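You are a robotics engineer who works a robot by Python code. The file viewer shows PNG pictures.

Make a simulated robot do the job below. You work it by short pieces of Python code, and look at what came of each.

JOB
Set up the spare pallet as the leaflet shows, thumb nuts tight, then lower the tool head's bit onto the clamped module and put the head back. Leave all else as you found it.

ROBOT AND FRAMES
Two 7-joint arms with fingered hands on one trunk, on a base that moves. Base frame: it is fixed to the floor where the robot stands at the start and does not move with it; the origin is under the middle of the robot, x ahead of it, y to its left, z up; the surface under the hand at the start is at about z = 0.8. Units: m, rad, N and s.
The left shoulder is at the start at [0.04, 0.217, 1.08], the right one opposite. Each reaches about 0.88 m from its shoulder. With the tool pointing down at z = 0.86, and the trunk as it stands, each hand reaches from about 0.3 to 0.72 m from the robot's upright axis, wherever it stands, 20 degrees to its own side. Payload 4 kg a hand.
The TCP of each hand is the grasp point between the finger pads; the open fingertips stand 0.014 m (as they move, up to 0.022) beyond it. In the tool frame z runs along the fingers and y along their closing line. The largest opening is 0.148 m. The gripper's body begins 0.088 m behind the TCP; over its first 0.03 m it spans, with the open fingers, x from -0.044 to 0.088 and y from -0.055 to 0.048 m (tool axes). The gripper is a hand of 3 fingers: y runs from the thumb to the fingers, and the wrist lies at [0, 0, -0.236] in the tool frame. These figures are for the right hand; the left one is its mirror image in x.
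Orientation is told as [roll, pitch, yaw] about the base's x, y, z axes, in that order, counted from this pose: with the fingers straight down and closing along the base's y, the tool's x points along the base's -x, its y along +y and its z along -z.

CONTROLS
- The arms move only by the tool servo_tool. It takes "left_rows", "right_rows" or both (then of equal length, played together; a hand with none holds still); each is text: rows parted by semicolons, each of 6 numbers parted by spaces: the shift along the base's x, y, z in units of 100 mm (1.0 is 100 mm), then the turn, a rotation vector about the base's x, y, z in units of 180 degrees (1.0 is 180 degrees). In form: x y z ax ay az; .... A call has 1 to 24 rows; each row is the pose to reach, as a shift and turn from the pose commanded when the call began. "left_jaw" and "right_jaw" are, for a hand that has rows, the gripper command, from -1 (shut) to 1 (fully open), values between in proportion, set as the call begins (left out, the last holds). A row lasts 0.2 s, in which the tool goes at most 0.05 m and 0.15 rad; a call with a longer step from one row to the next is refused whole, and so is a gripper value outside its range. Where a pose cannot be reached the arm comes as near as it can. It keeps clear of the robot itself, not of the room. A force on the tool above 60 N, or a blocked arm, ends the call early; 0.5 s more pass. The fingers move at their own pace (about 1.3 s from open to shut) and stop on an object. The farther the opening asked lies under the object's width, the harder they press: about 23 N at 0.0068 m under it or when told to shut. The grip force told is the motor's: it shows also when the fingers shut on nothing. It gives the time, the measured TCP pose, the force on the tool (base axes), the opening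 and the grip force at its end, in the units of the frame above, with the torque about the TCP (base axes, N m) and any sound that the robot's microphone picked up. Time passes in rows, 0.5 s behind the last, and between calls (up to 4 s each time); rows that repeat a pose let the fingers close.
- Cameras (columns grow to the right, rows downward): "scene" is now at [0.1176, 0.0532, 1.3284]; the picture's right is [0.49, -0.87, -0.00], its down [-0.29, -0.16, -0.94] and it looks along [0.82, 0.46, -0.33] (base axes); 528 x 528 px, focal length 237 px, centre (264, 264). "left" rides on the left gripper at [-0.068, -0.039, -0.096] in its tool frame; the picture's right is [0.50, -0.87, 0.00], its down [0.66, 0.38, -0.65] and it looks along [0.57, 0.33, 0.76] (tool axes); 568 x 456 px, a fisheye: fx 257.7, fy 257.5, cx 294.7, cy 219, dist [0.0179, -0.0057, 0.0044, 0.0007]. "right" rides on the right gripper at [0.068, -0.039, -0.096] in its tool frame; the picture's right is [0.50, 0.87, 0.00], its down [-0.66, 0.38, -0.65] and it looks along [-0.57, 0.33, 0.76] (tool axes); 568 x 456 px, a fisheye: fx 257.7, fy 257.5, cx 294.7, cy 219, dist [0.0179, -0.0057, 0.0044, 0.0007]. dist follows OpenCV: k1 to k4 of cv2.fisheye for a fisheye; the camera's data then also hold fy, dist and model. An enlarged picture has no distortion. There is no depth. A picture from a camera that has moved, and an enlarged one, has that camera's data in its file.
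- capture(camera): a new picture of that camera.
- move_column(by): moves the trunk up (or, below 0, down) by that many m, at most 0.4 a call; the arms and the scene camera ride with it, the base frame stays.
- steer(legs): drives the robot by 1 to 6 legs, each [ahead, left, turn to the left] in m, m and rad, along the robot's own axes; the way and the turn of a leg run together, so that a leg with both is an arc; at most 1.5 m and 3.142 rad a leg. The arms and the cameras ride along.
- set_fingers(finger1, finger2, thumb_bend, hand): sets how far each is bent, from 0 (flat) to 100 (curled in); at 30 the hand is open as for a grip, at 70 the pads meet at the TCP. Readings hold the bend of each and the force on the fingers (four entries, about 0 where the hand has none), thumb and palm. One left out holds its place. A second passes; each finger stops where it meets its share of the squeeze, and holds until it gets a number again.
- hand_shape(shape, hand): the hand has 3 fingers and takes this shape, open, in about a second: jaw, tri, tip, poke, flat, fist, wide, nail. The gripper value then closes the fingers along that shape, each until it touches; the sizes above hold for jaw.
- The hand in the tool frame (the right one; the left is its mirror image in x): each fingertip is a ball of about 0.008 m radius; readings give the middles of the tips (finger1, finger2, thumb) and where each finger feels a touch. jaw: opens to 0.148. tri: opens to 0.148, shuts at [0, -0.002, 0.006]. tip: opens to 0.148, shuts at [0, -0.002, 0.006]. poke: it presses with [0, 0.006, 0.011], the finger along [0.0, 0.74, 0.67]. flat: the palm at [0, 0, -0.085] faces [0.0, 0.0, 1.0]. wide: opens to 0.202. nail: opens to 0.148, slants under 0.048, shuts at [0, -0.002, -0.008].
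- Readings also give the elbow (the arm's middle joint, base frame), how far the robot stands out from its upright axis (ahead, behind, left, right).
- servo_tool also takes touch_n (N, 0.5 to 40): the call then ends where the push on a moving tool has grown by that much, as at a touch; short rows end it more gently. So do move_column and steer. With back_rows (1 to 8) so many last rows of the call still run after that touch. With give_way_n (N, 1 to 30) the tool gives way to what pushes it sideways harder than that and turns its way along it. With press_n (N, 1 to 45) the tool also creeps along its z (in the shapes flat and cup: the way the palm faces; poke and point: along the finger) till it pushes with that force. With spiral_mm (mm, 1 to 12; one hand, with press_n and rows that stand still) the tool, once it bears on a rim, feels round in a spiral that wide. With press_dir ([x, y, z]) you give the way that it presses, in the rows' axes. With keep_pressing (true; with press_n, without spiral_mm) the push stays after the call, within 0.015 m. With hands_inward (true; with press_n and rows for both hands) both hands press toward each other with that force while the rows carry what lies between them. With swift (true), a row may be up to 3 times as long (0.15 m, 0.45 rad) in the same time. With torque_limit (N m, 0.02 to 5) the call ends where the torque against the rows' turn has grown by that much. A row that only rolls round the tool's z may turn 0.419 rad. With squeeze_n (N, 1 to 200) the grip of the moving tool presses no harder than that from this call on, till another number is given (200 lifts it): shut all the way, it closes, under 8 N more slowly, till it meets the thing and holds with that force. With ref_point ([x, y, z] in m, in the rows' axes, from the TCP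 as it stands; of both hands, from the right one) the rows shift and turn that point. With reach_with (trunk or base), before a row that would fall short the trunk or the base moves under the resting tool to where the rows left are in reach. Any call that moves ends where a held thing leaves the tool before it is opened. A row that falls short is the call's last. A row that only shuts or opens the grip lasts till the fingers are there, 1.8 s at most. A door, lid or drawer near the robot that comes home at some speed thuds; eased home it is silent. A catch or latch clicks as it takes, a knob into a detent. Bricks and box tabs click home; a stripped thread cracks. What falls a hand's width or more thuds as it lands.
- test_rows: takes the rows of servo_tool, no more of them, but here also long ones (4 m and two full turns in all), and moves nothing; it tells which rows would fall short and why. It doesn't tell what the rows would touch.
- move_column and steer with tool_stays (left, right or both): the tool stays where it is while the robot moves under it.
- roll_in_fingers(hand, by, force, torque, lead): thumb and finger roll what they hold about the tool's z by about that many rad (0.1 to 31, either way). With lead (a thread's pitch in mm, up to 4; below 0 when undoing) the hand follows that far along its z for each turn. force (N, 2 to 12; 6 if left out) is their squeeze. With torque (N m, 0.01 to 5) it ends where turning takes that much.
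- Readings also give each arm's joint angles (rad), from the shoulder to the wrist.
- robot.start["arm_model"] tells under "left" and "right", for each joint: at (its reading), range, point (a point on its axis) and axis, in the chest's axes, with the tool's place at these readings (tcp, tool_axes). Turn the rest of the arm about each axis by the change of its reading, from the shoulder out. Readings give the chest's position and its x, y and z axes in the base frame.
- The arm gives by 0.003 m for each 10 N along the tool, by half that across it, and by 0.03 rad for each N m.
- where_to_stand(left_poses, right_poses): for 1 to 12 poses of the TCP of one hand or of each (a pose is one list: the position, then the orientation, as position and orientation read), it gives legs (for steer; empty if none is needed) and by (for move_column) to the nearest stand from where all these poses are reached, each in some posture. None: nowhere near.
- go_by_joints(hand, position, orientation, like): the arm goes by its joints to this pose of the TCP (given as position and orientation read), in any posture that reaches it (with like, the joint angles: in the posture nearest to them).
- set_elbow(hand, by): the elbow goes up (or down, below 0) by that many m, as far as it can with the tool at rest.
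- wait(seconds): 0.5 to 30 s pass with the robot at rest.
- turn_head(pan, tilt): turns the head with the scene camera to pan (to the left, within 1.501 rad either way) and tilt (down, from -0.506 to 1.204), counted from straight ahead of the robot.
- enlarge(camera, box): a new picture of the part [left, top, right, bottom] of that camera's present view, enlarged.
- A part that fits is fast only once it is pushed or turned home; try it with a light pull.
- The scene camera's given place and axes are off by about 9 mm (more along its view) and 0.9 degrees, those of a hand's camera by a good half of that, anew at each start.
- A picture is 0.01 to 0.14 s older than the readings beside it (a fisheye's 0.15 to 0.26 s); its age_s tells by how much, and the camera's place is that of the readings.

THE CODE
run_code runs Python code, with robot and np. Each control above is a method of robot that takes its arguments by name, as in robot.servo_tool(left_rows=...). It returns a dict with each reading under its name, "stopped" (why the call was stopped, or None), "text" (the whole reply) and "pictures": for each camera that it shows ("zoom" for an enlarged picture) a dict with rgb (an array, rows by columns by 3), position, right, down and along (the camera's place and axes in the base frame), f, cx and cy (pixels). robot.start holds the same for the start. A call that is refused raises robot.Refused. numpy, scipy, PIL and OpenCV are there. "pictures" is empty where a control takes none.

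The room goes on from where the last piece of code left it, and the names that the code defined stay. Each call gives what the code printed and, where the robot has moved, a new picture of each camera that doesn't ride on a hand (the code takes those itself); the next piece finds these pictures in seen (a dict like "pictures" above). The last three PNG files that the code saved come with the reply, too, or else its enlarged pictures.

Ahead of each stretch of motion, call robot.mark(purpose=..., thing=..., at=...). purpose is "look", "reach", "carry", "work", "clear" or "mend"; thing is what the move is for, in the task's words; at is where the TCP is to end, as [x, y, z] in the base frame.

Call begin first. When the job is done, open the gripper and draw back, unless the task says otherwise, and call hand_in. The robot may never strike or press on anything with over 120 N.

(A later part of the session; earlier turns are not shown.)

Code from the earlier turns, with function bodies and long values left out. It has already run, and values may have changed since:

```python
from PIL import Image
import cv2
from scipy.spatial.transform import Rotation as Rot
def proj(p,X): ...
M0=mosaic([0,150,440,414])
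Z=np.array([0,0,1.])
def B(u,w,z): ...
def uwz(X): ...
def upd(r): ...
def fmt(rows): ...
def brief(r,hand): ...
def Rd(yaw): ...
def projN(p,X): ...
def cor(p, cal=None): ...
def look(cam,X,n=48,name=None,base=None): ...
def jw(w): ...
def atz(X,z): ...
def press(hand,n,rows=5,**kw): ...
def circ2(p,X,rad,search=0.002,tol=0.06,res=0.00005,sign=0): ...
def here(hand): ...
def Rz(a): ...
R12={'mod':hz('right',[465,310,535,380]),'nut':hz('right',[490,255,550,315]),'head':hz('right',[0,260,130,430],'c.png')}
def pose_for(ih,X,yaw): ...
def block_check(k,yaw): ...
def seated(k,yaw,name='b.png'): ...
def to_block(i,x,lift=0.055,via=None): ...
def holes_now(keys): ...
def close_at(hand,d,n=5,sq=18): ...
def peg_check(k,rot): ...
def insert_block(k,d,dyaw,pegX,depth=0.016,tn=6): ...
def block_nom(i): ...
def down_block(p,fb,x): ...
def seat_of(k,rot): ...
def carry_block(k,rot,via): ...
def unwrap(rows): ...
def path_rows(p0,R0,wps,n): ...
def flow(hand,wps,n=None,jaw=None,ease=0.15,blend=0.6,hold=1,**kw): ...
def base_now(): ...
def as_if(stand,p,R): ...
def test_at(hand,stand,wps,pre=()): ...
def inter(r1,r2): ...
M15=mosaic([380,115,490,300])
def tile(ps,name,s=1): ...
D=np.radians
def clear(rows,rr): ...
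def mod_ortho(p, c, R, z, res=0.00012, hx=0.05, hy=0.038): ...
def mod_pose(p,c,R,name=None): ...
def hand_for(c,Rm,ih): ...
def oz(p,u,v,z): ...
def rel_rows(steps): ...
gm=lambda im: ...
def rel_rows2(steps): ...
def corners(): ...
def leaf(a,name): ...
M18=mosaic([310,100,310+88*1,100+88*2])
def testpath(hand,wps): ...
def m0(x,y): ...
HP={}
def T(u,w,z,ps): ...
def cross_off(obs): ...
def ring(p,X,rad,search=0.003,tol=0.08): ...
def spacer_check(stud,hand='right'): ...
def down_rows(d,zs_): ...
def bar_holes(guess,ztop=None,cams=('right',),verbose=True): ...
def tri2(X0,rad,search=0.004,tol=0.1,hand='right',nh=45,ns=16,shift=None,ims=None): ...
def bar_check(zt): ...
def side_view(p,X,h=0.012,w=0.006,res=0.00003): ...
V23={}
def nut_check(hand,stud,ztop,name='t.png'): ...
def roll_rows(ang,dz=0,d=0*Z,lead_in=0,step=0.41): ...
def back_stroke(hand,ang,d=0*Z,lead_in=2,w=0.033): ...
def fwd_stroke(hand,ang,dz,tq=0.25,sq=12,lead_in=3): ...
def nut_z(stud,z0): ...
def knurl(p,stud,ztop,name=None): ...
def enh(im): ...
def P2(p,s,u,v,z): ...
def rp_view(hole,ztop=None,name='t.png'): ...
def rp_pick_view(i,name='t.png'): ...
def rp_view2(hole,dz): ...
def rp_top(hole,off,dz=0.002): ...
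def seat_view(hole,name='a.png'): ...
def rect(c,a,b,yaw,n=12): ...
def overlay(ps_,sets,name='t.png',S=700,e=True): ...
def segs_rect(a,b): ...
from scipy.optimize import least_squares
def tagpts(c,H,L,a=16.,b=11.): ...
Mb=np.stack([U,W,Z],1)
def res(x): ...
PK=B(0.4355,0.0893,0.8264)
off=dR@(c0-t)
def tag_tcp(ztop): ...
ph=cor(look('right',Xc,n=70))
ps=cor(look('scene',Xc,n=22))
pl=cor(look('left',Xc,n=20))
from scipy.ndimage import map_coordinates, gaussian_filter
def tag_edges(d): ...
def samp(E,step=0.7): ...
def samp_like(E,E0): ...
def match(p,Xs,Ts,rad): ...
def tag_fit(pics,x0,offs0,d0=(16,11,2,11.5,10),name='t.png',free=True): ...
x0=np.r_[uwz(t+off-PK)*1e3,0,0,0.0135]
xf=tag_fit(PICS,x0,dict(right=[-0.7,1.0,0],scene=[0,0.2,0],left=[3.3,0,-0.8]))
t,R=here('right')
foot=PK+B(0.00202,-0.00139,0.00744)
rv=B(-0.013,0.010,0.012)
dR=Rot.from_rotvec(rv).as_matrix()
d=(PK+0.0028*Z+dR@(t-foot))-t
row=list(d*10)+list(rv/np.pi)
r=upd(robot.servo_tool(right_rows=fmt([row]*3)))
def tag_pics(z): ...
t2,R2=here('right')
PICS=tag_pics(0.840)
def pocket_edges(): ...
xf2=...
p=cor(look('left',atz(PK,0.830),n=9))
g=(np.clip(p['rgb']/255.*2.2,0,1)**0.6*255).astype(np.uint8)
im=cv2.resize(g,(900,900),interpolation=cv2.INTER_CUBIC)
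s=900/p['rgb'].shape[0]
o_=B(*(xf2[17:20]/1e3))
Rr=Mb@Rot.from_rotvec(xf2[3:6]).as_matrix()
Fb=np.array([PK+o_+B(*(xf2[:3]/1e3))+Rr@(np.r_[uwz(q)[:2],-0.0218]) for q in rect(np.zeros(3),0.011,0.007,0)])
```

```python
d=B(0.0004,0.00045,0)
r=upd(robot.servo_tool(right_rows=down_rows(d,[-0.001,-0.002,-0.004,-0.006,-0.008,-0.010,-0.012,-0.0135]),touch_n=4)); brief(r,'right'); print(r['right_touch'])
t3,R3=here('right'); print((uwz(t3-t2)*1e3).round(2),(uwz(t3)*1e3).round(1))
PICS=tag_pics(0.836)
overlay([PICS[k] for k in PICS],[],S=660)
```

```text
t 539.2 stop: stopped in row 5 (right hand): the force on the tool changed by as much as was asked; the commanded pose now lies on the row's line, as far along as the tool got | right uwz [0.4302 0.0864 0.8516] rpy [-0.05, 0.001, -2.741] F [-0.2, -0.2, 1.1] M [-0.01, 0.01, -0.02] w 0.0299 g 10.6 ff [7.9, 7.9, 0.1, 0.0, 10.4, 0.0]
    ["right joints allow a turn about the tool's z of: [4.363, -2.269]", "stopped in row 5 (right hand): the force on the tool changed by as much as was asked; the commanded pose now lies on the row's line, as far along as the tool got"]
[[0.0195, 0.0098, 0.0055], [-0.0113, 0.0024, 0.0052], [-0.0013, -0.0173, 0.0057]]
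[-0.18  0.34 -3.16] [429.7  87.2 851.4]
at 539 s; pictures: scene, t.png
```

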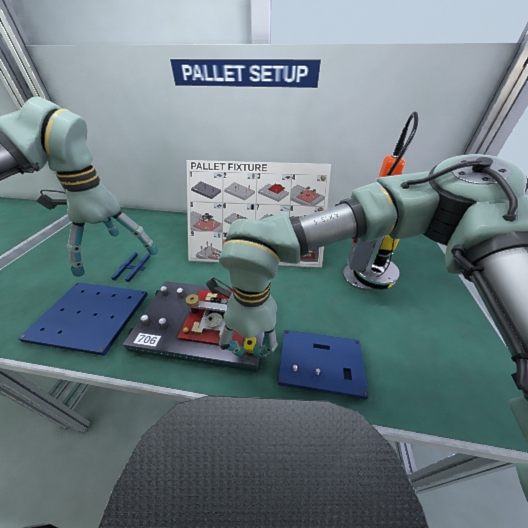

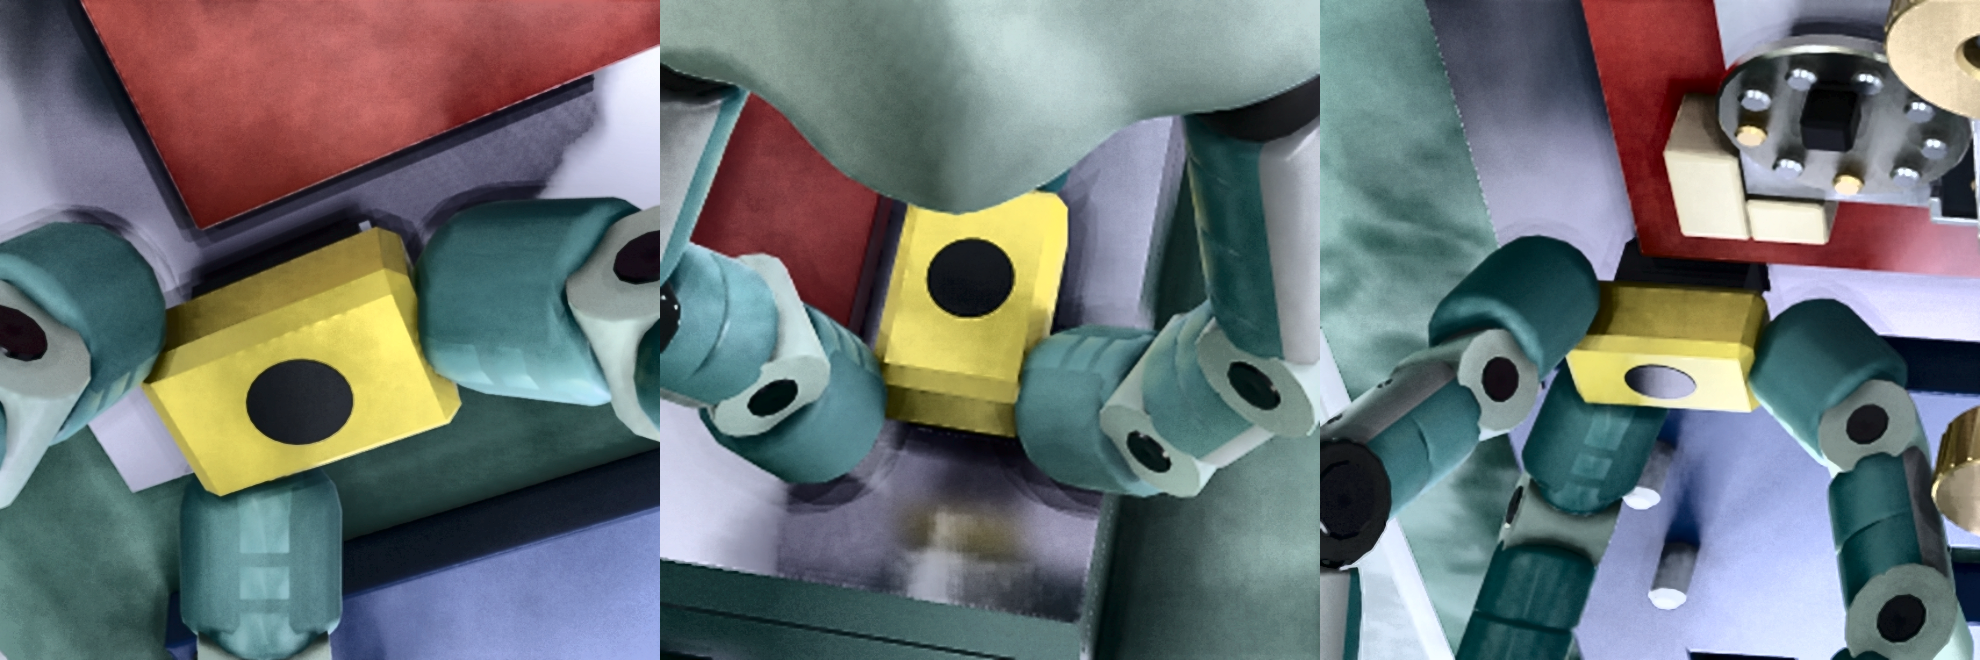

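```python
def pocket_edges():
    a,b=11.3,7.2
    return dict(right=[((-9,b,0),(9,b,0)),((a,b-.3,0),(a,b-1.8,0))],scene=[((-a,-b+.5,0),(-a,b-.5,0))],left=[((a,-b+.5,0),(a,-3,0)),((a-.3,-b,0),(a-1.2,-b,0))])
xf3=tag_fit(PICS,np.r_[-0.7,-0.3,22.3,0,0,0.015],dict(right=xf2[11:14],scene=xf2[14:17],left=xf2[17:20]),d0=(16,11,2,11.6,10),free=False)
p=cor(look('right',atz(PK,0.828)+B(0,0.007,0),n=30)); g=(np.clip(p['rgb']/255.*1.6,0,1)**0.55*255).astype(np.uint8); Image.fromarray(cv2.resize(g,(900,900),interpolation=cv2.INTER_CUBIC)).save('a.png')
```

```text
top [-0.99  1.3  21.37] rot [ 0.013 -0.003  0.023] dims [15.87 10.98  2.   11.44 10.  ] foot [-0.93  1.58 -0.07] offs [-0.6  0.4  1.  -3.8 -1.4  9.1  4.3  2.7  1.4] med 0.49
at 539 s; pictures: t.png, a.png
```

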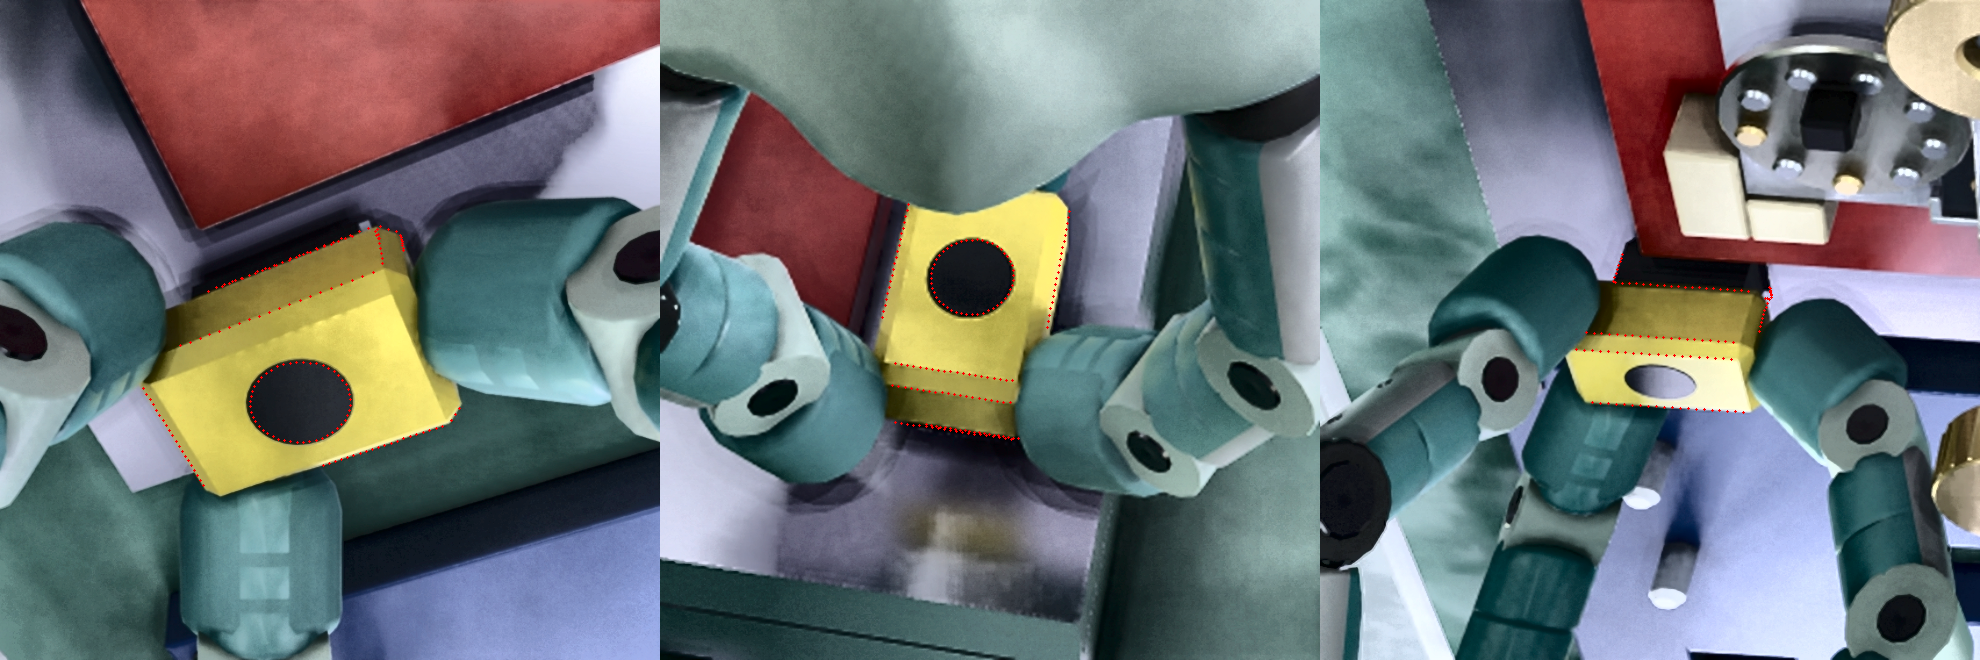

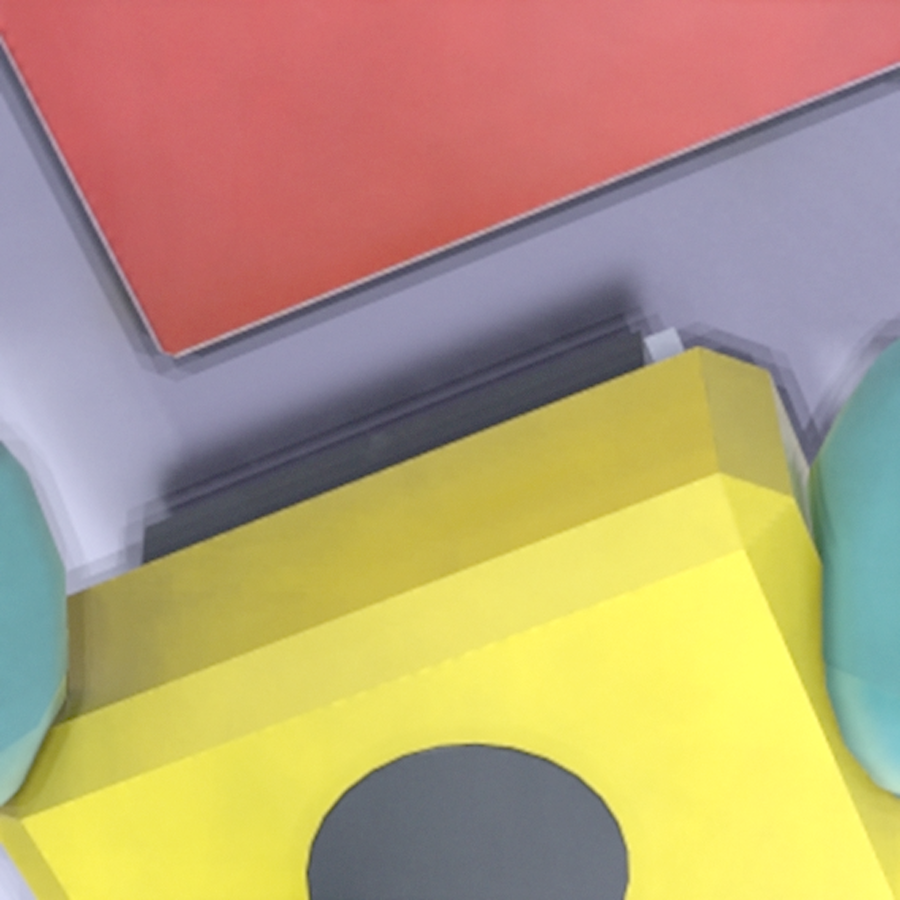

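```python
robot.mark(purpose="work",thing="tag",at=list(B(0.431,0.086,0.841)))
rows=[list(B(0.0011*s,-0.0011*s,0)*10)+[0,0,0] for s in (0.6,1,1,1,1,1)]
r=upd(robot.servo_tool(right_rows=fmt(rows),press_n=3)); brief(r,'right'); print(r['right_touch'])
t4,R4=here('right'); print((uwz(t4-t3)*1e3).round(2),(uwz(t4)*1e3).round(1))
PICS=tag_pics(0.836)
p=cor(look('right',atz(PK,0.828)+B(0,0.007,0),n=30)); g=(np.clip(p['rgb']/255.*1.6,0,1)**0.55*255).astype(np.uint8); Image.fromarray(cv2.resize(g,(900,900),interpolation=cv2.INTER_CUBIC)).save('a.png')
overlay([PICS[k] for k in PICS],[],S=660)
```

```text
t 540.6 stop: None | right uwz [0.4323 0.0868 0.8502] rpy [-0.05, 0.001, -2.739] F [0.0, 0.2, 2.5] M [0.01, -0.02, 0.0] w 0.0301 g 8.3 ff [5.7, 6.7, 0.0, 0.0, 9.0, 0.0]
    ["right joints allow a turn about the tool's z of: [4.363, -2.269]"]
[[0.0187, 0.0099, 0.0051], [-0.0116, 0.0025, 0.0058], [-0.002, -0.0174, 0.0066]]
[ 1.51  0.03 -1.32] [431.2  87.2 850.1]
at 541 s; pictures: scene, a.png, t.png
```

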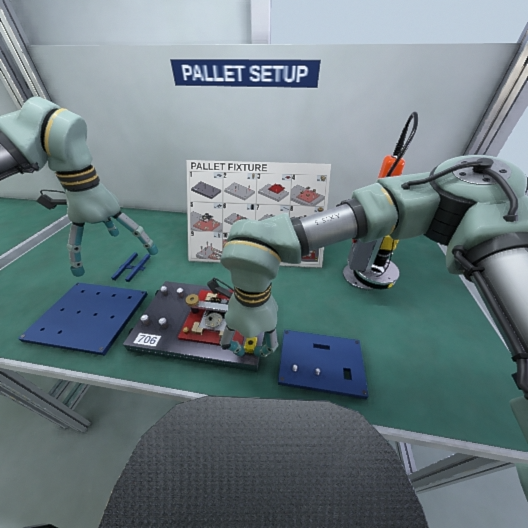

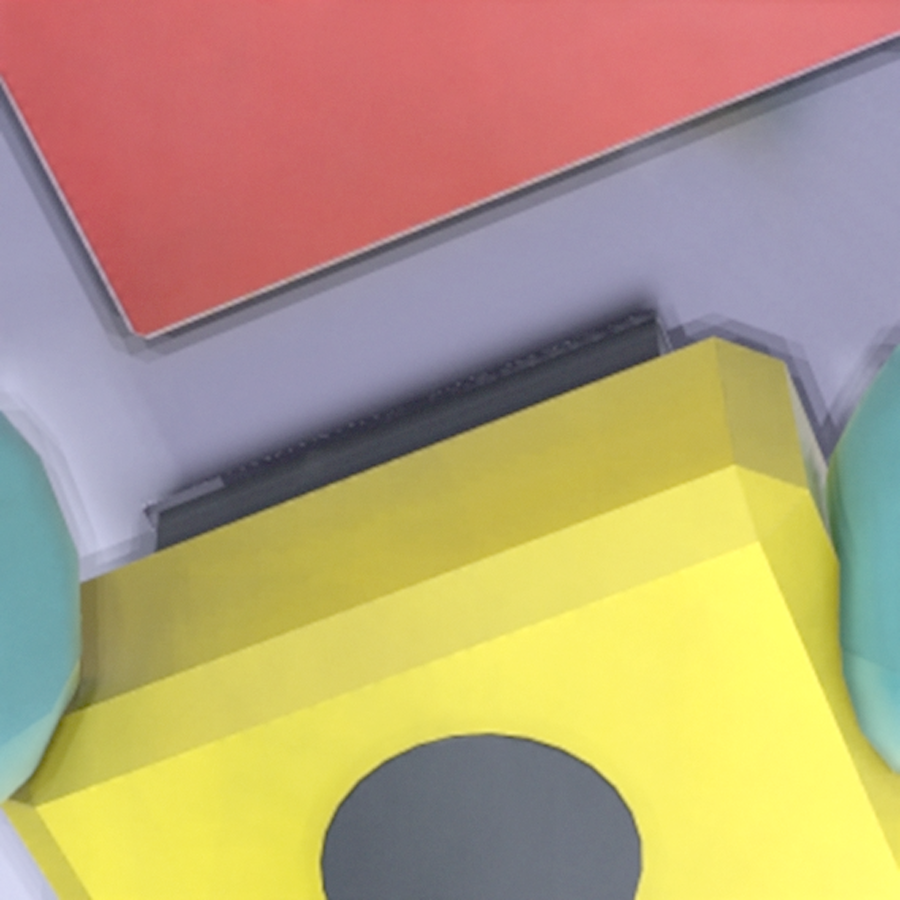

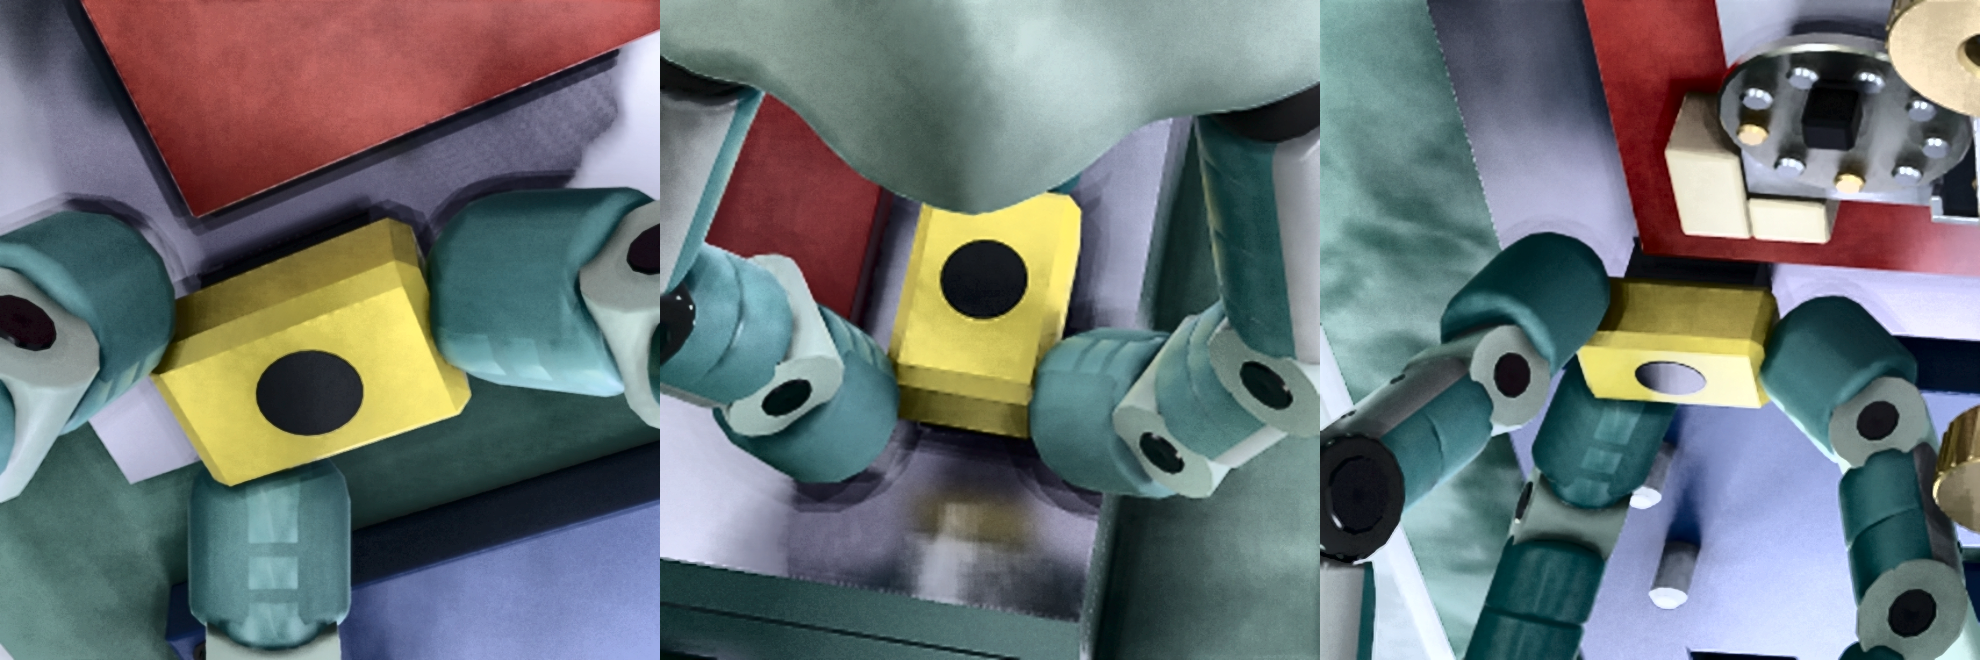

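```python
r=press('right',9,7,squeeze_n=16); print(r['right_touch'])
t5,R5=here('right')
PICS=tag_pics(0.834)
overlay([PICS[k] for k in PICS],[],S=660)
```

```text
t 542.2 stop: None | right uwz [0.431  0.0871 0.8452] rpy [-0.048, 0.003, -2.741] F [-0.2, -0.2, 6.1] M [0.04, -0.01, -0.04] w 0.0307 g 15.9 ff [12.8, 13.8, 0.0, 0.0, 14.3, 0.0]
    ["right joints allow a turn about the tool's z of: [4.363, -2.269]"]
   cam-tcp [430.7  87.3 845.4] [-0.0493  0.0033 -2.5181] meanF [-0.19, -1.02, 4.64]
[[0.0193, 0.009, 0.0043], [-0.012, 0.0025, 0.0049], [-0.002, -0.018, 0.0047]]
at 542 s; pictures: scene, t.png
```

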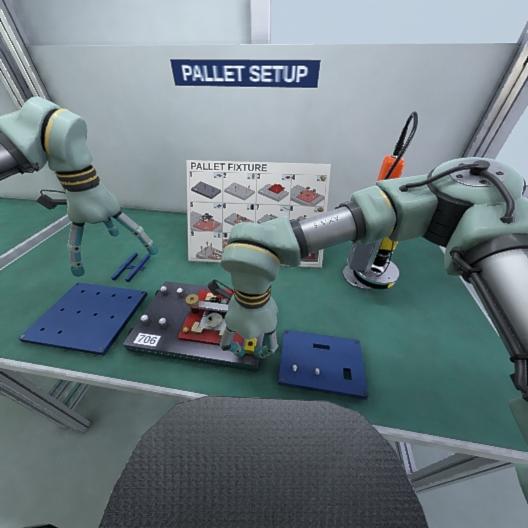

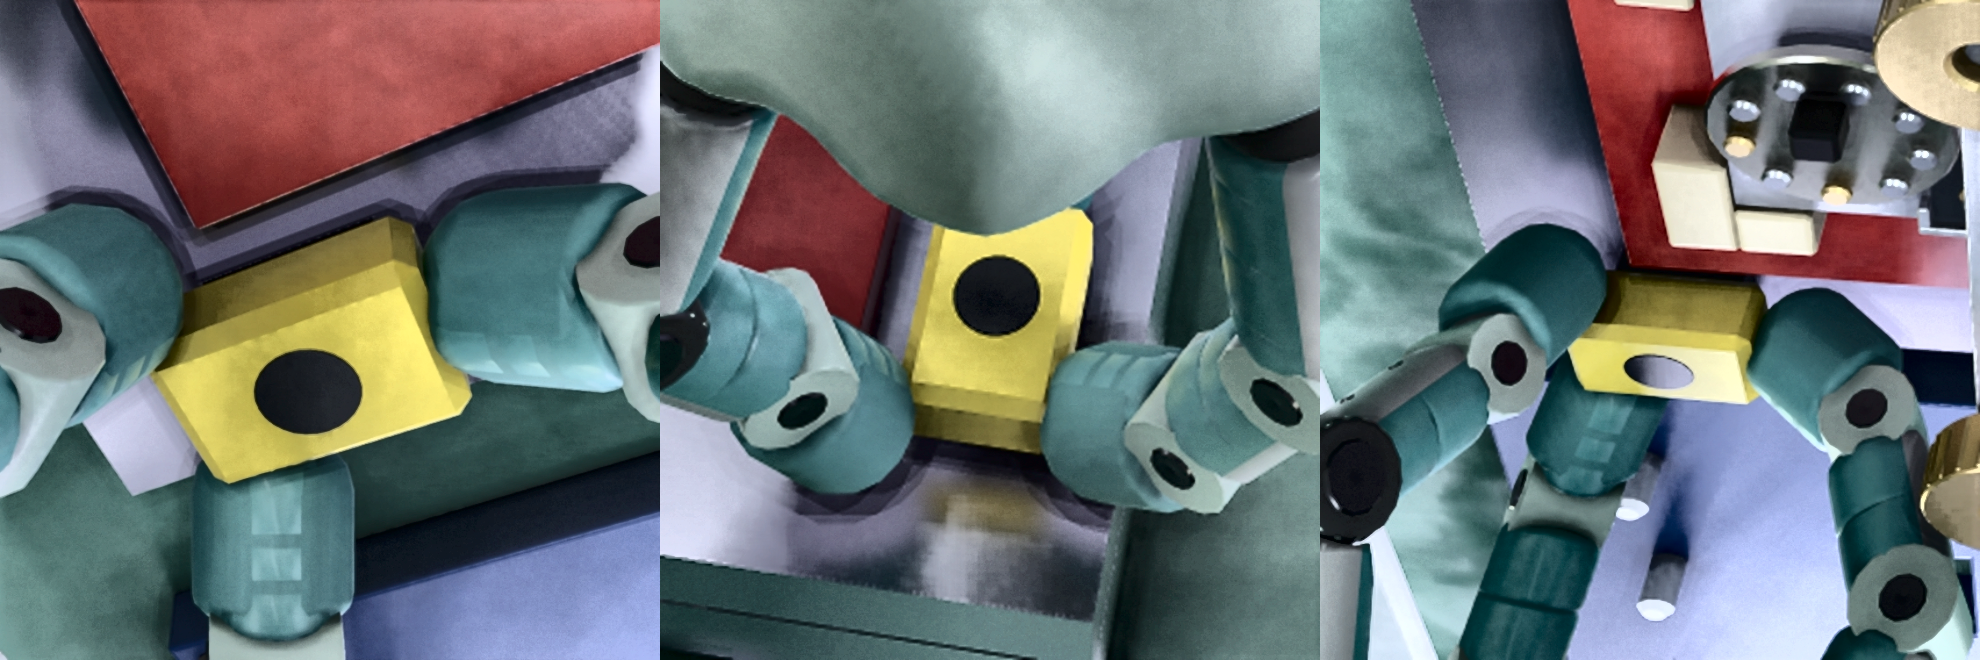

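```python
r=press('right',15,6); print(r['right_touch'])
t6,R6=here('right')
PICS=tag_pics(0.834)
overlay([PICS[k] for k in PICS],[],S=660)
```

```text
t 543.6 stop: None | right uwz [0.4318 0.087  0.8427] rpy [-0.046, 0.003, -2.741] F [-2.2, -3.5, 15.2] M [-0.14, -0.02, -0.08] w 0.0312 g 16.5 ff [13.5, 22.3, 0.0, 0.0, 15.4, 0.1]
    ["right joints allow a turn about the tool's z of: [4.363, -2.269]"]
   cam-tcp [430.9  87.  842.4] [-0.0475  0.0036 -2.5191] meanF [-0.2, -1.91, 9.75]
[[0.0176, 0.0089, 0.0038], [-0.01, 0.0046, 0.008], [-0.0019, -0.0183, 0.0049]]
at 544 s; pictures: scene, t.png
```

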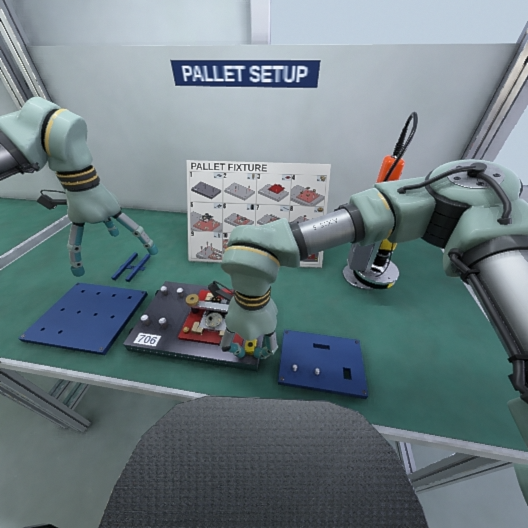

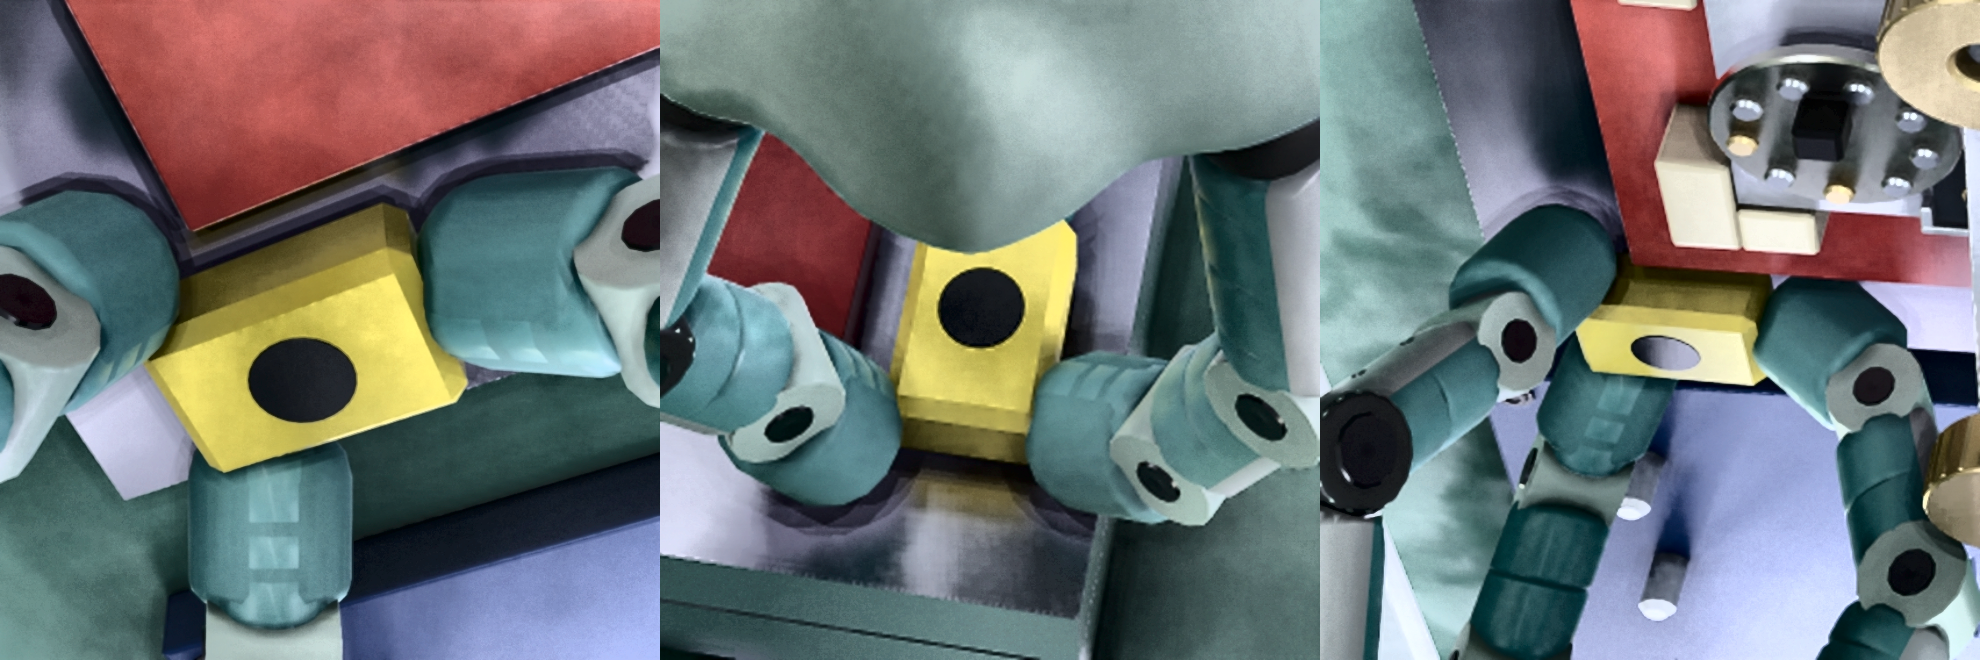

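```python
robot.mark(purpose="work",thing="tag",at=list(B(0.4355,0.0893,0.854)))
r=upd(robot.servo_tool(right_rows=fmt([[0,0,0.04,0,0,0]]*2),right_jaw=jw(0.047))); brief(r,'right'); print(r['right_fingertips'])
t,R=here('right'); print((uwz(t)*1e3).round(1))
Rn=Rd(D(215.5)); rv=Rot.from_matrix(Rn@R.T).as_rotvec()
d=B(0.4350,0.0888,0.862)-t
r=upd(robot.servo_tool(right_rows=fmt([[0,0,0.12,0,0,0],list(B(0.001,0,uwz(d)[2])*10)+list(rv/np.pi)]))); brief(r,'right')
PICS=tag_pics(0.834)
overlay([PICS[k] for k in PICS],[],S=660)
```

```text
t 544.6 stop: None | right uwz [0.4306 0.0869 0.842 ] rpy [-0.046, 0.001, -2.739] F [-2.0, 0.5, 3.1] M [0.01, -0.08, 0.01] w 0.0482 g 0.1 ff [3.9, 0.0, 0.1, 0.1, 0.0, 0.0]
    ["right joints allow a turn about the tool's z of: [4.363, -2.269]"]
[[0.0274, 0.0151, 0.0043], [-0.0242, 0.0138, 0.0046], [0.0, -0.0312, 0.005]]
[430.3  87.9 842.6]
t 545.6 stop: None | right uwz [0.431  0.088  0.8595] rpy [0.0, 0.002, -2.742] F [-0.2, -0.3, 0.6] M [0.01, 0.01, 0.0] w 0.0471 g 0.1 ff [0.1, 0.1, 0.0, 0.0, 0.0, 0.0]
    ["right joints allow a turn about the tool's z of: [4.363, -2.269]"]
at 546 s; pictures: scene, t.png
```

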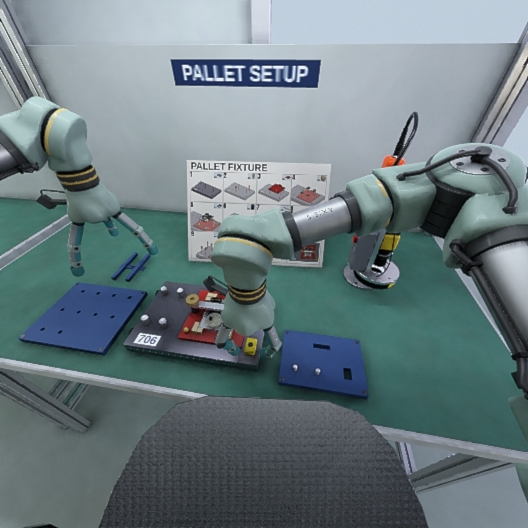

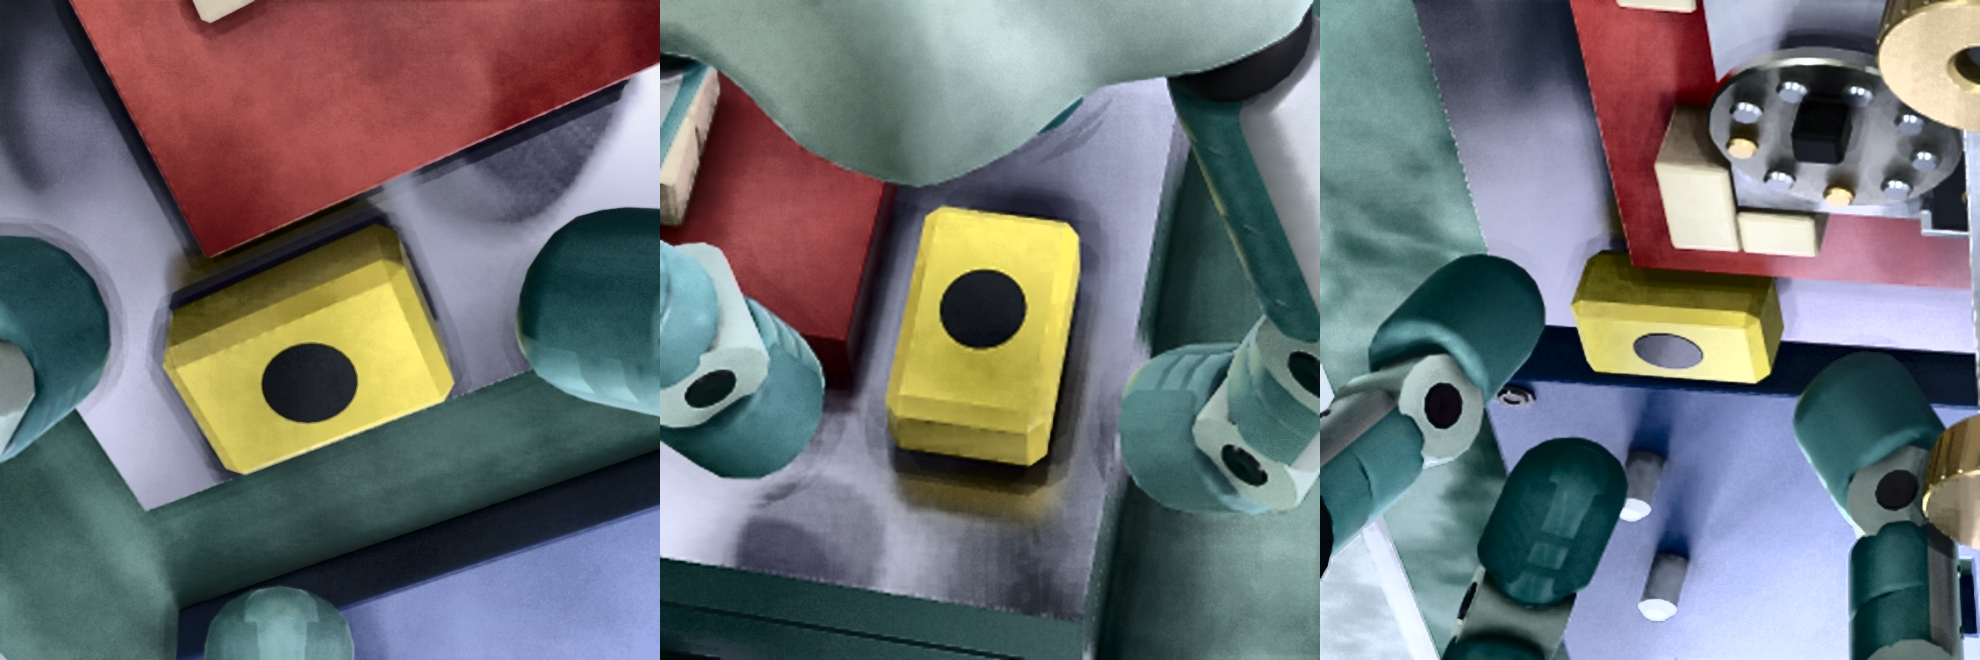

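```python
a=circ2(PICS['scene'],atz(PK,0.840),0.0057,search=0.003,tol=0.05); print((uwz(a['X'])*1e3).round(1)); TAGpre=a
t,R=here('right'); d=B(0.4350,0.0890,0.860)-t
r=upd(robot.servo_tool(right_rows=fmt([list(d*10)+[0,0,0]]*3),right_jaw=jw(0.004),squeeze_n=8)); brief(r,'right'); print(r['right_fingertips'])
r=press('right',20,9); print(r['right_touch'])
```

```text
[435.9  89.5 840. ]
t 546.7 stop: None | right uwz [0.4358 0.0894 0.8589] rpy [0.0, 0.002, -2.742] F [0.2, 0.4, 0.0] M [-0.03, 0.02, 0.03] w 0.0161 g 0.1 ff [0.0, 0.0, 0.1, 0.0, 0.1, 0.0]
    ["right joints allow a turn about the tool's z of: [4.363, -2.269]"]
[[0.0169, 0.0101, 0.0065], [-0.0166, 0.0084, 0.0055], [0.0004, -0.0144, 0.0061]]
t 548.6 stop: None | right uwz [0.4343 0.0918 0.8537] rpy [-0.008, 0.008, -2.742] F [-1.9, 2.5, 21.2] M [0.03, 0.08, -0.05] w 0.0071 g 8.2 ff [0.1, 12.6, 0.0, 0.0, 17.9, 0.0]
    ["right joints allow a turn about the tool's z of: [4.363, -2.269]", 'heard: snap']
   cam-tcp [434.2  91.7 853.7] [-0.0077  0.0091 -2.5196] meanF [-1.61, 0.93, 14.35]
[None, [-0.0035, 0.0015, 0.0088], [-0.0008, -0.0055, 0.0107]]
at 549 s; pictures: scene
```

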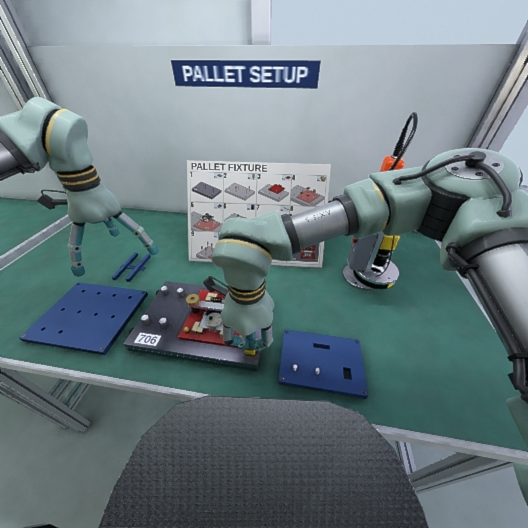

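```python
for k,v in HP.items(): print(k,(uwz(v)*1e3).round(1) if isinstance(v,np.ndarray) and v.shape==(3,) else v)
def desc(n,v):
    if isinstance(v,dict) and 'rgb' in v: print(n,v['rgb'].shape,v.get('cam'),(uwz(v['position'])*1e3).round(0),round(v['f']))
    elif isinstance(v,dict):
        for k,x in v.items(): desc(n+'.'+str(k),x)
    elif isinstance(v,(list,tuple)):
        for k,x in enumerate(v): desc(n+'.'+str(k),x)
    elif isinstance(v,np.ndarray): print(n,v.shape)
for n in ['M0','M15','M18','c15','c18','R12','V22','V23']:
    desc(n,globals().get(n))
```

```text
plateFR [ 688.8 -203.8 1043.1]
plateBL [ 785.  -150.9 1043.7]
sideplateFR [ 660.1 -170.8 1012.7]
screwRing [ 645.8 -215.4  881.2]
screwBase [ 696.7 -160.9  804.4]
cable_in [ 645.5 -184.6  882.7]
batFL [ 653.9 -124.   996.2]
batBot [ 654.2 -123.8  888.6]
flScrewBL [ 746.9 -166.7 1073.8]
flScrewBR [ 740.7 -189.  1074.8]
switch [ 673.6 -113.7  966.1]
M0 (1584, 2640, 3) scene [ 121.    5. 1296.] 1424
M15 (1584, 1056, 3) scene [ 191.  238. 1285.] 1424
M18 (1056, 528, 3) scene [ 206.  303. 1287.] 1424
c15 (1584, 1056, 3) scene [ 180.  233. 1288.] 1424
c18 (1056, 528, 3) scene [ 194.  301. 1290.] 1424
R12.mod (568, 568, 3) right [ 515.  183. 1030.] 698
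R12.nut (568, 568, 3) right [ 515.  183. 1030.] 876
R12.head (568, 568, 3) right [ 515.  183. 1030.] 290
R12.h1 (568, 568, 3) right [ 515.  183. 1030.] 297
R12.h2 (568, 568, 3) right [ 515.  183. 1030.] 364
R12.leaf1 (568, 568, 3) right [ 515.  183. 1030.] 1030
R12.leaf2 (568, 568, 3) right [ 515.  183. 1030.] 1045
V22.rtray (528, 528, 3) scene [ 191.   26. 1281.] 1424
V22.nut (528, 528, 3) scene [ 191.   26. 1281.] 2611
V22.headlo (528, 528, 3) scene [ 191.   26. 1281.] 1424
V23.R (456, 568, 3) right [ 724. -359.  943.] 258
V23.bit (568, 568, 3) right [ 724. -359.  943.] 940
V23.stand (568, 568, 3) right [ 724. -359.  943.] 486
V23.bit2 (568, 568, 3) right [ 724. -360.  899.] 689
V23.R2 (456, 568, 3) right [ 724. -360.  899.] 258
at 549 s; pictures: none, as the robot has not moved
```

```python
def crop(p,X,hw,hh,S):
    u,v=proj(cor(p),X); H,Wd=p['rgb'].shape[:2]; x0=int(max(0,u-hw)); y0=int(max(0,v-hh)); im=p['rgb'][y0:int(min(H,v+hh)),x0:int(min(Wd,u+hw))]
    s=S/im.shape[0]; return cv2.resize(im,None,fx=s,fy=s,interpolation=cv2.INTER_CUBIC),(x0,y0,s)
Xh=B(0.74,-0.175,1.0)
cr=[crop(p,Xh,260,560,1200) for p in (M0,M15,M18)]
print([c[1] for c in cr],[c[0].shape for c in cr])
Image.fromarray(np.hstack([c[0][:1199] for c in cr])).save('t.png')
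Image.fromarray(np.hstack([cv2.resize(R12[k]['rgb'],(660,660)) for k in ('head','h1','h2')])).save('a.png')
Image.fromarray(np.hstack([cv2.resize(V23[k]['rgb'],(660,660)) for k in ('stand','bit','bit2')])).save('b.png')
```

```text
[(1641, 0, 1.2987012987012987), (191, 74, 1.0714285714285714), (84, 65, 1.2108980827447022)] [(1200, 675, 3), (1200, 557, 3), (1200, 538, 3)]
at 549 s; pictures: t.png, a.png, b.png
```

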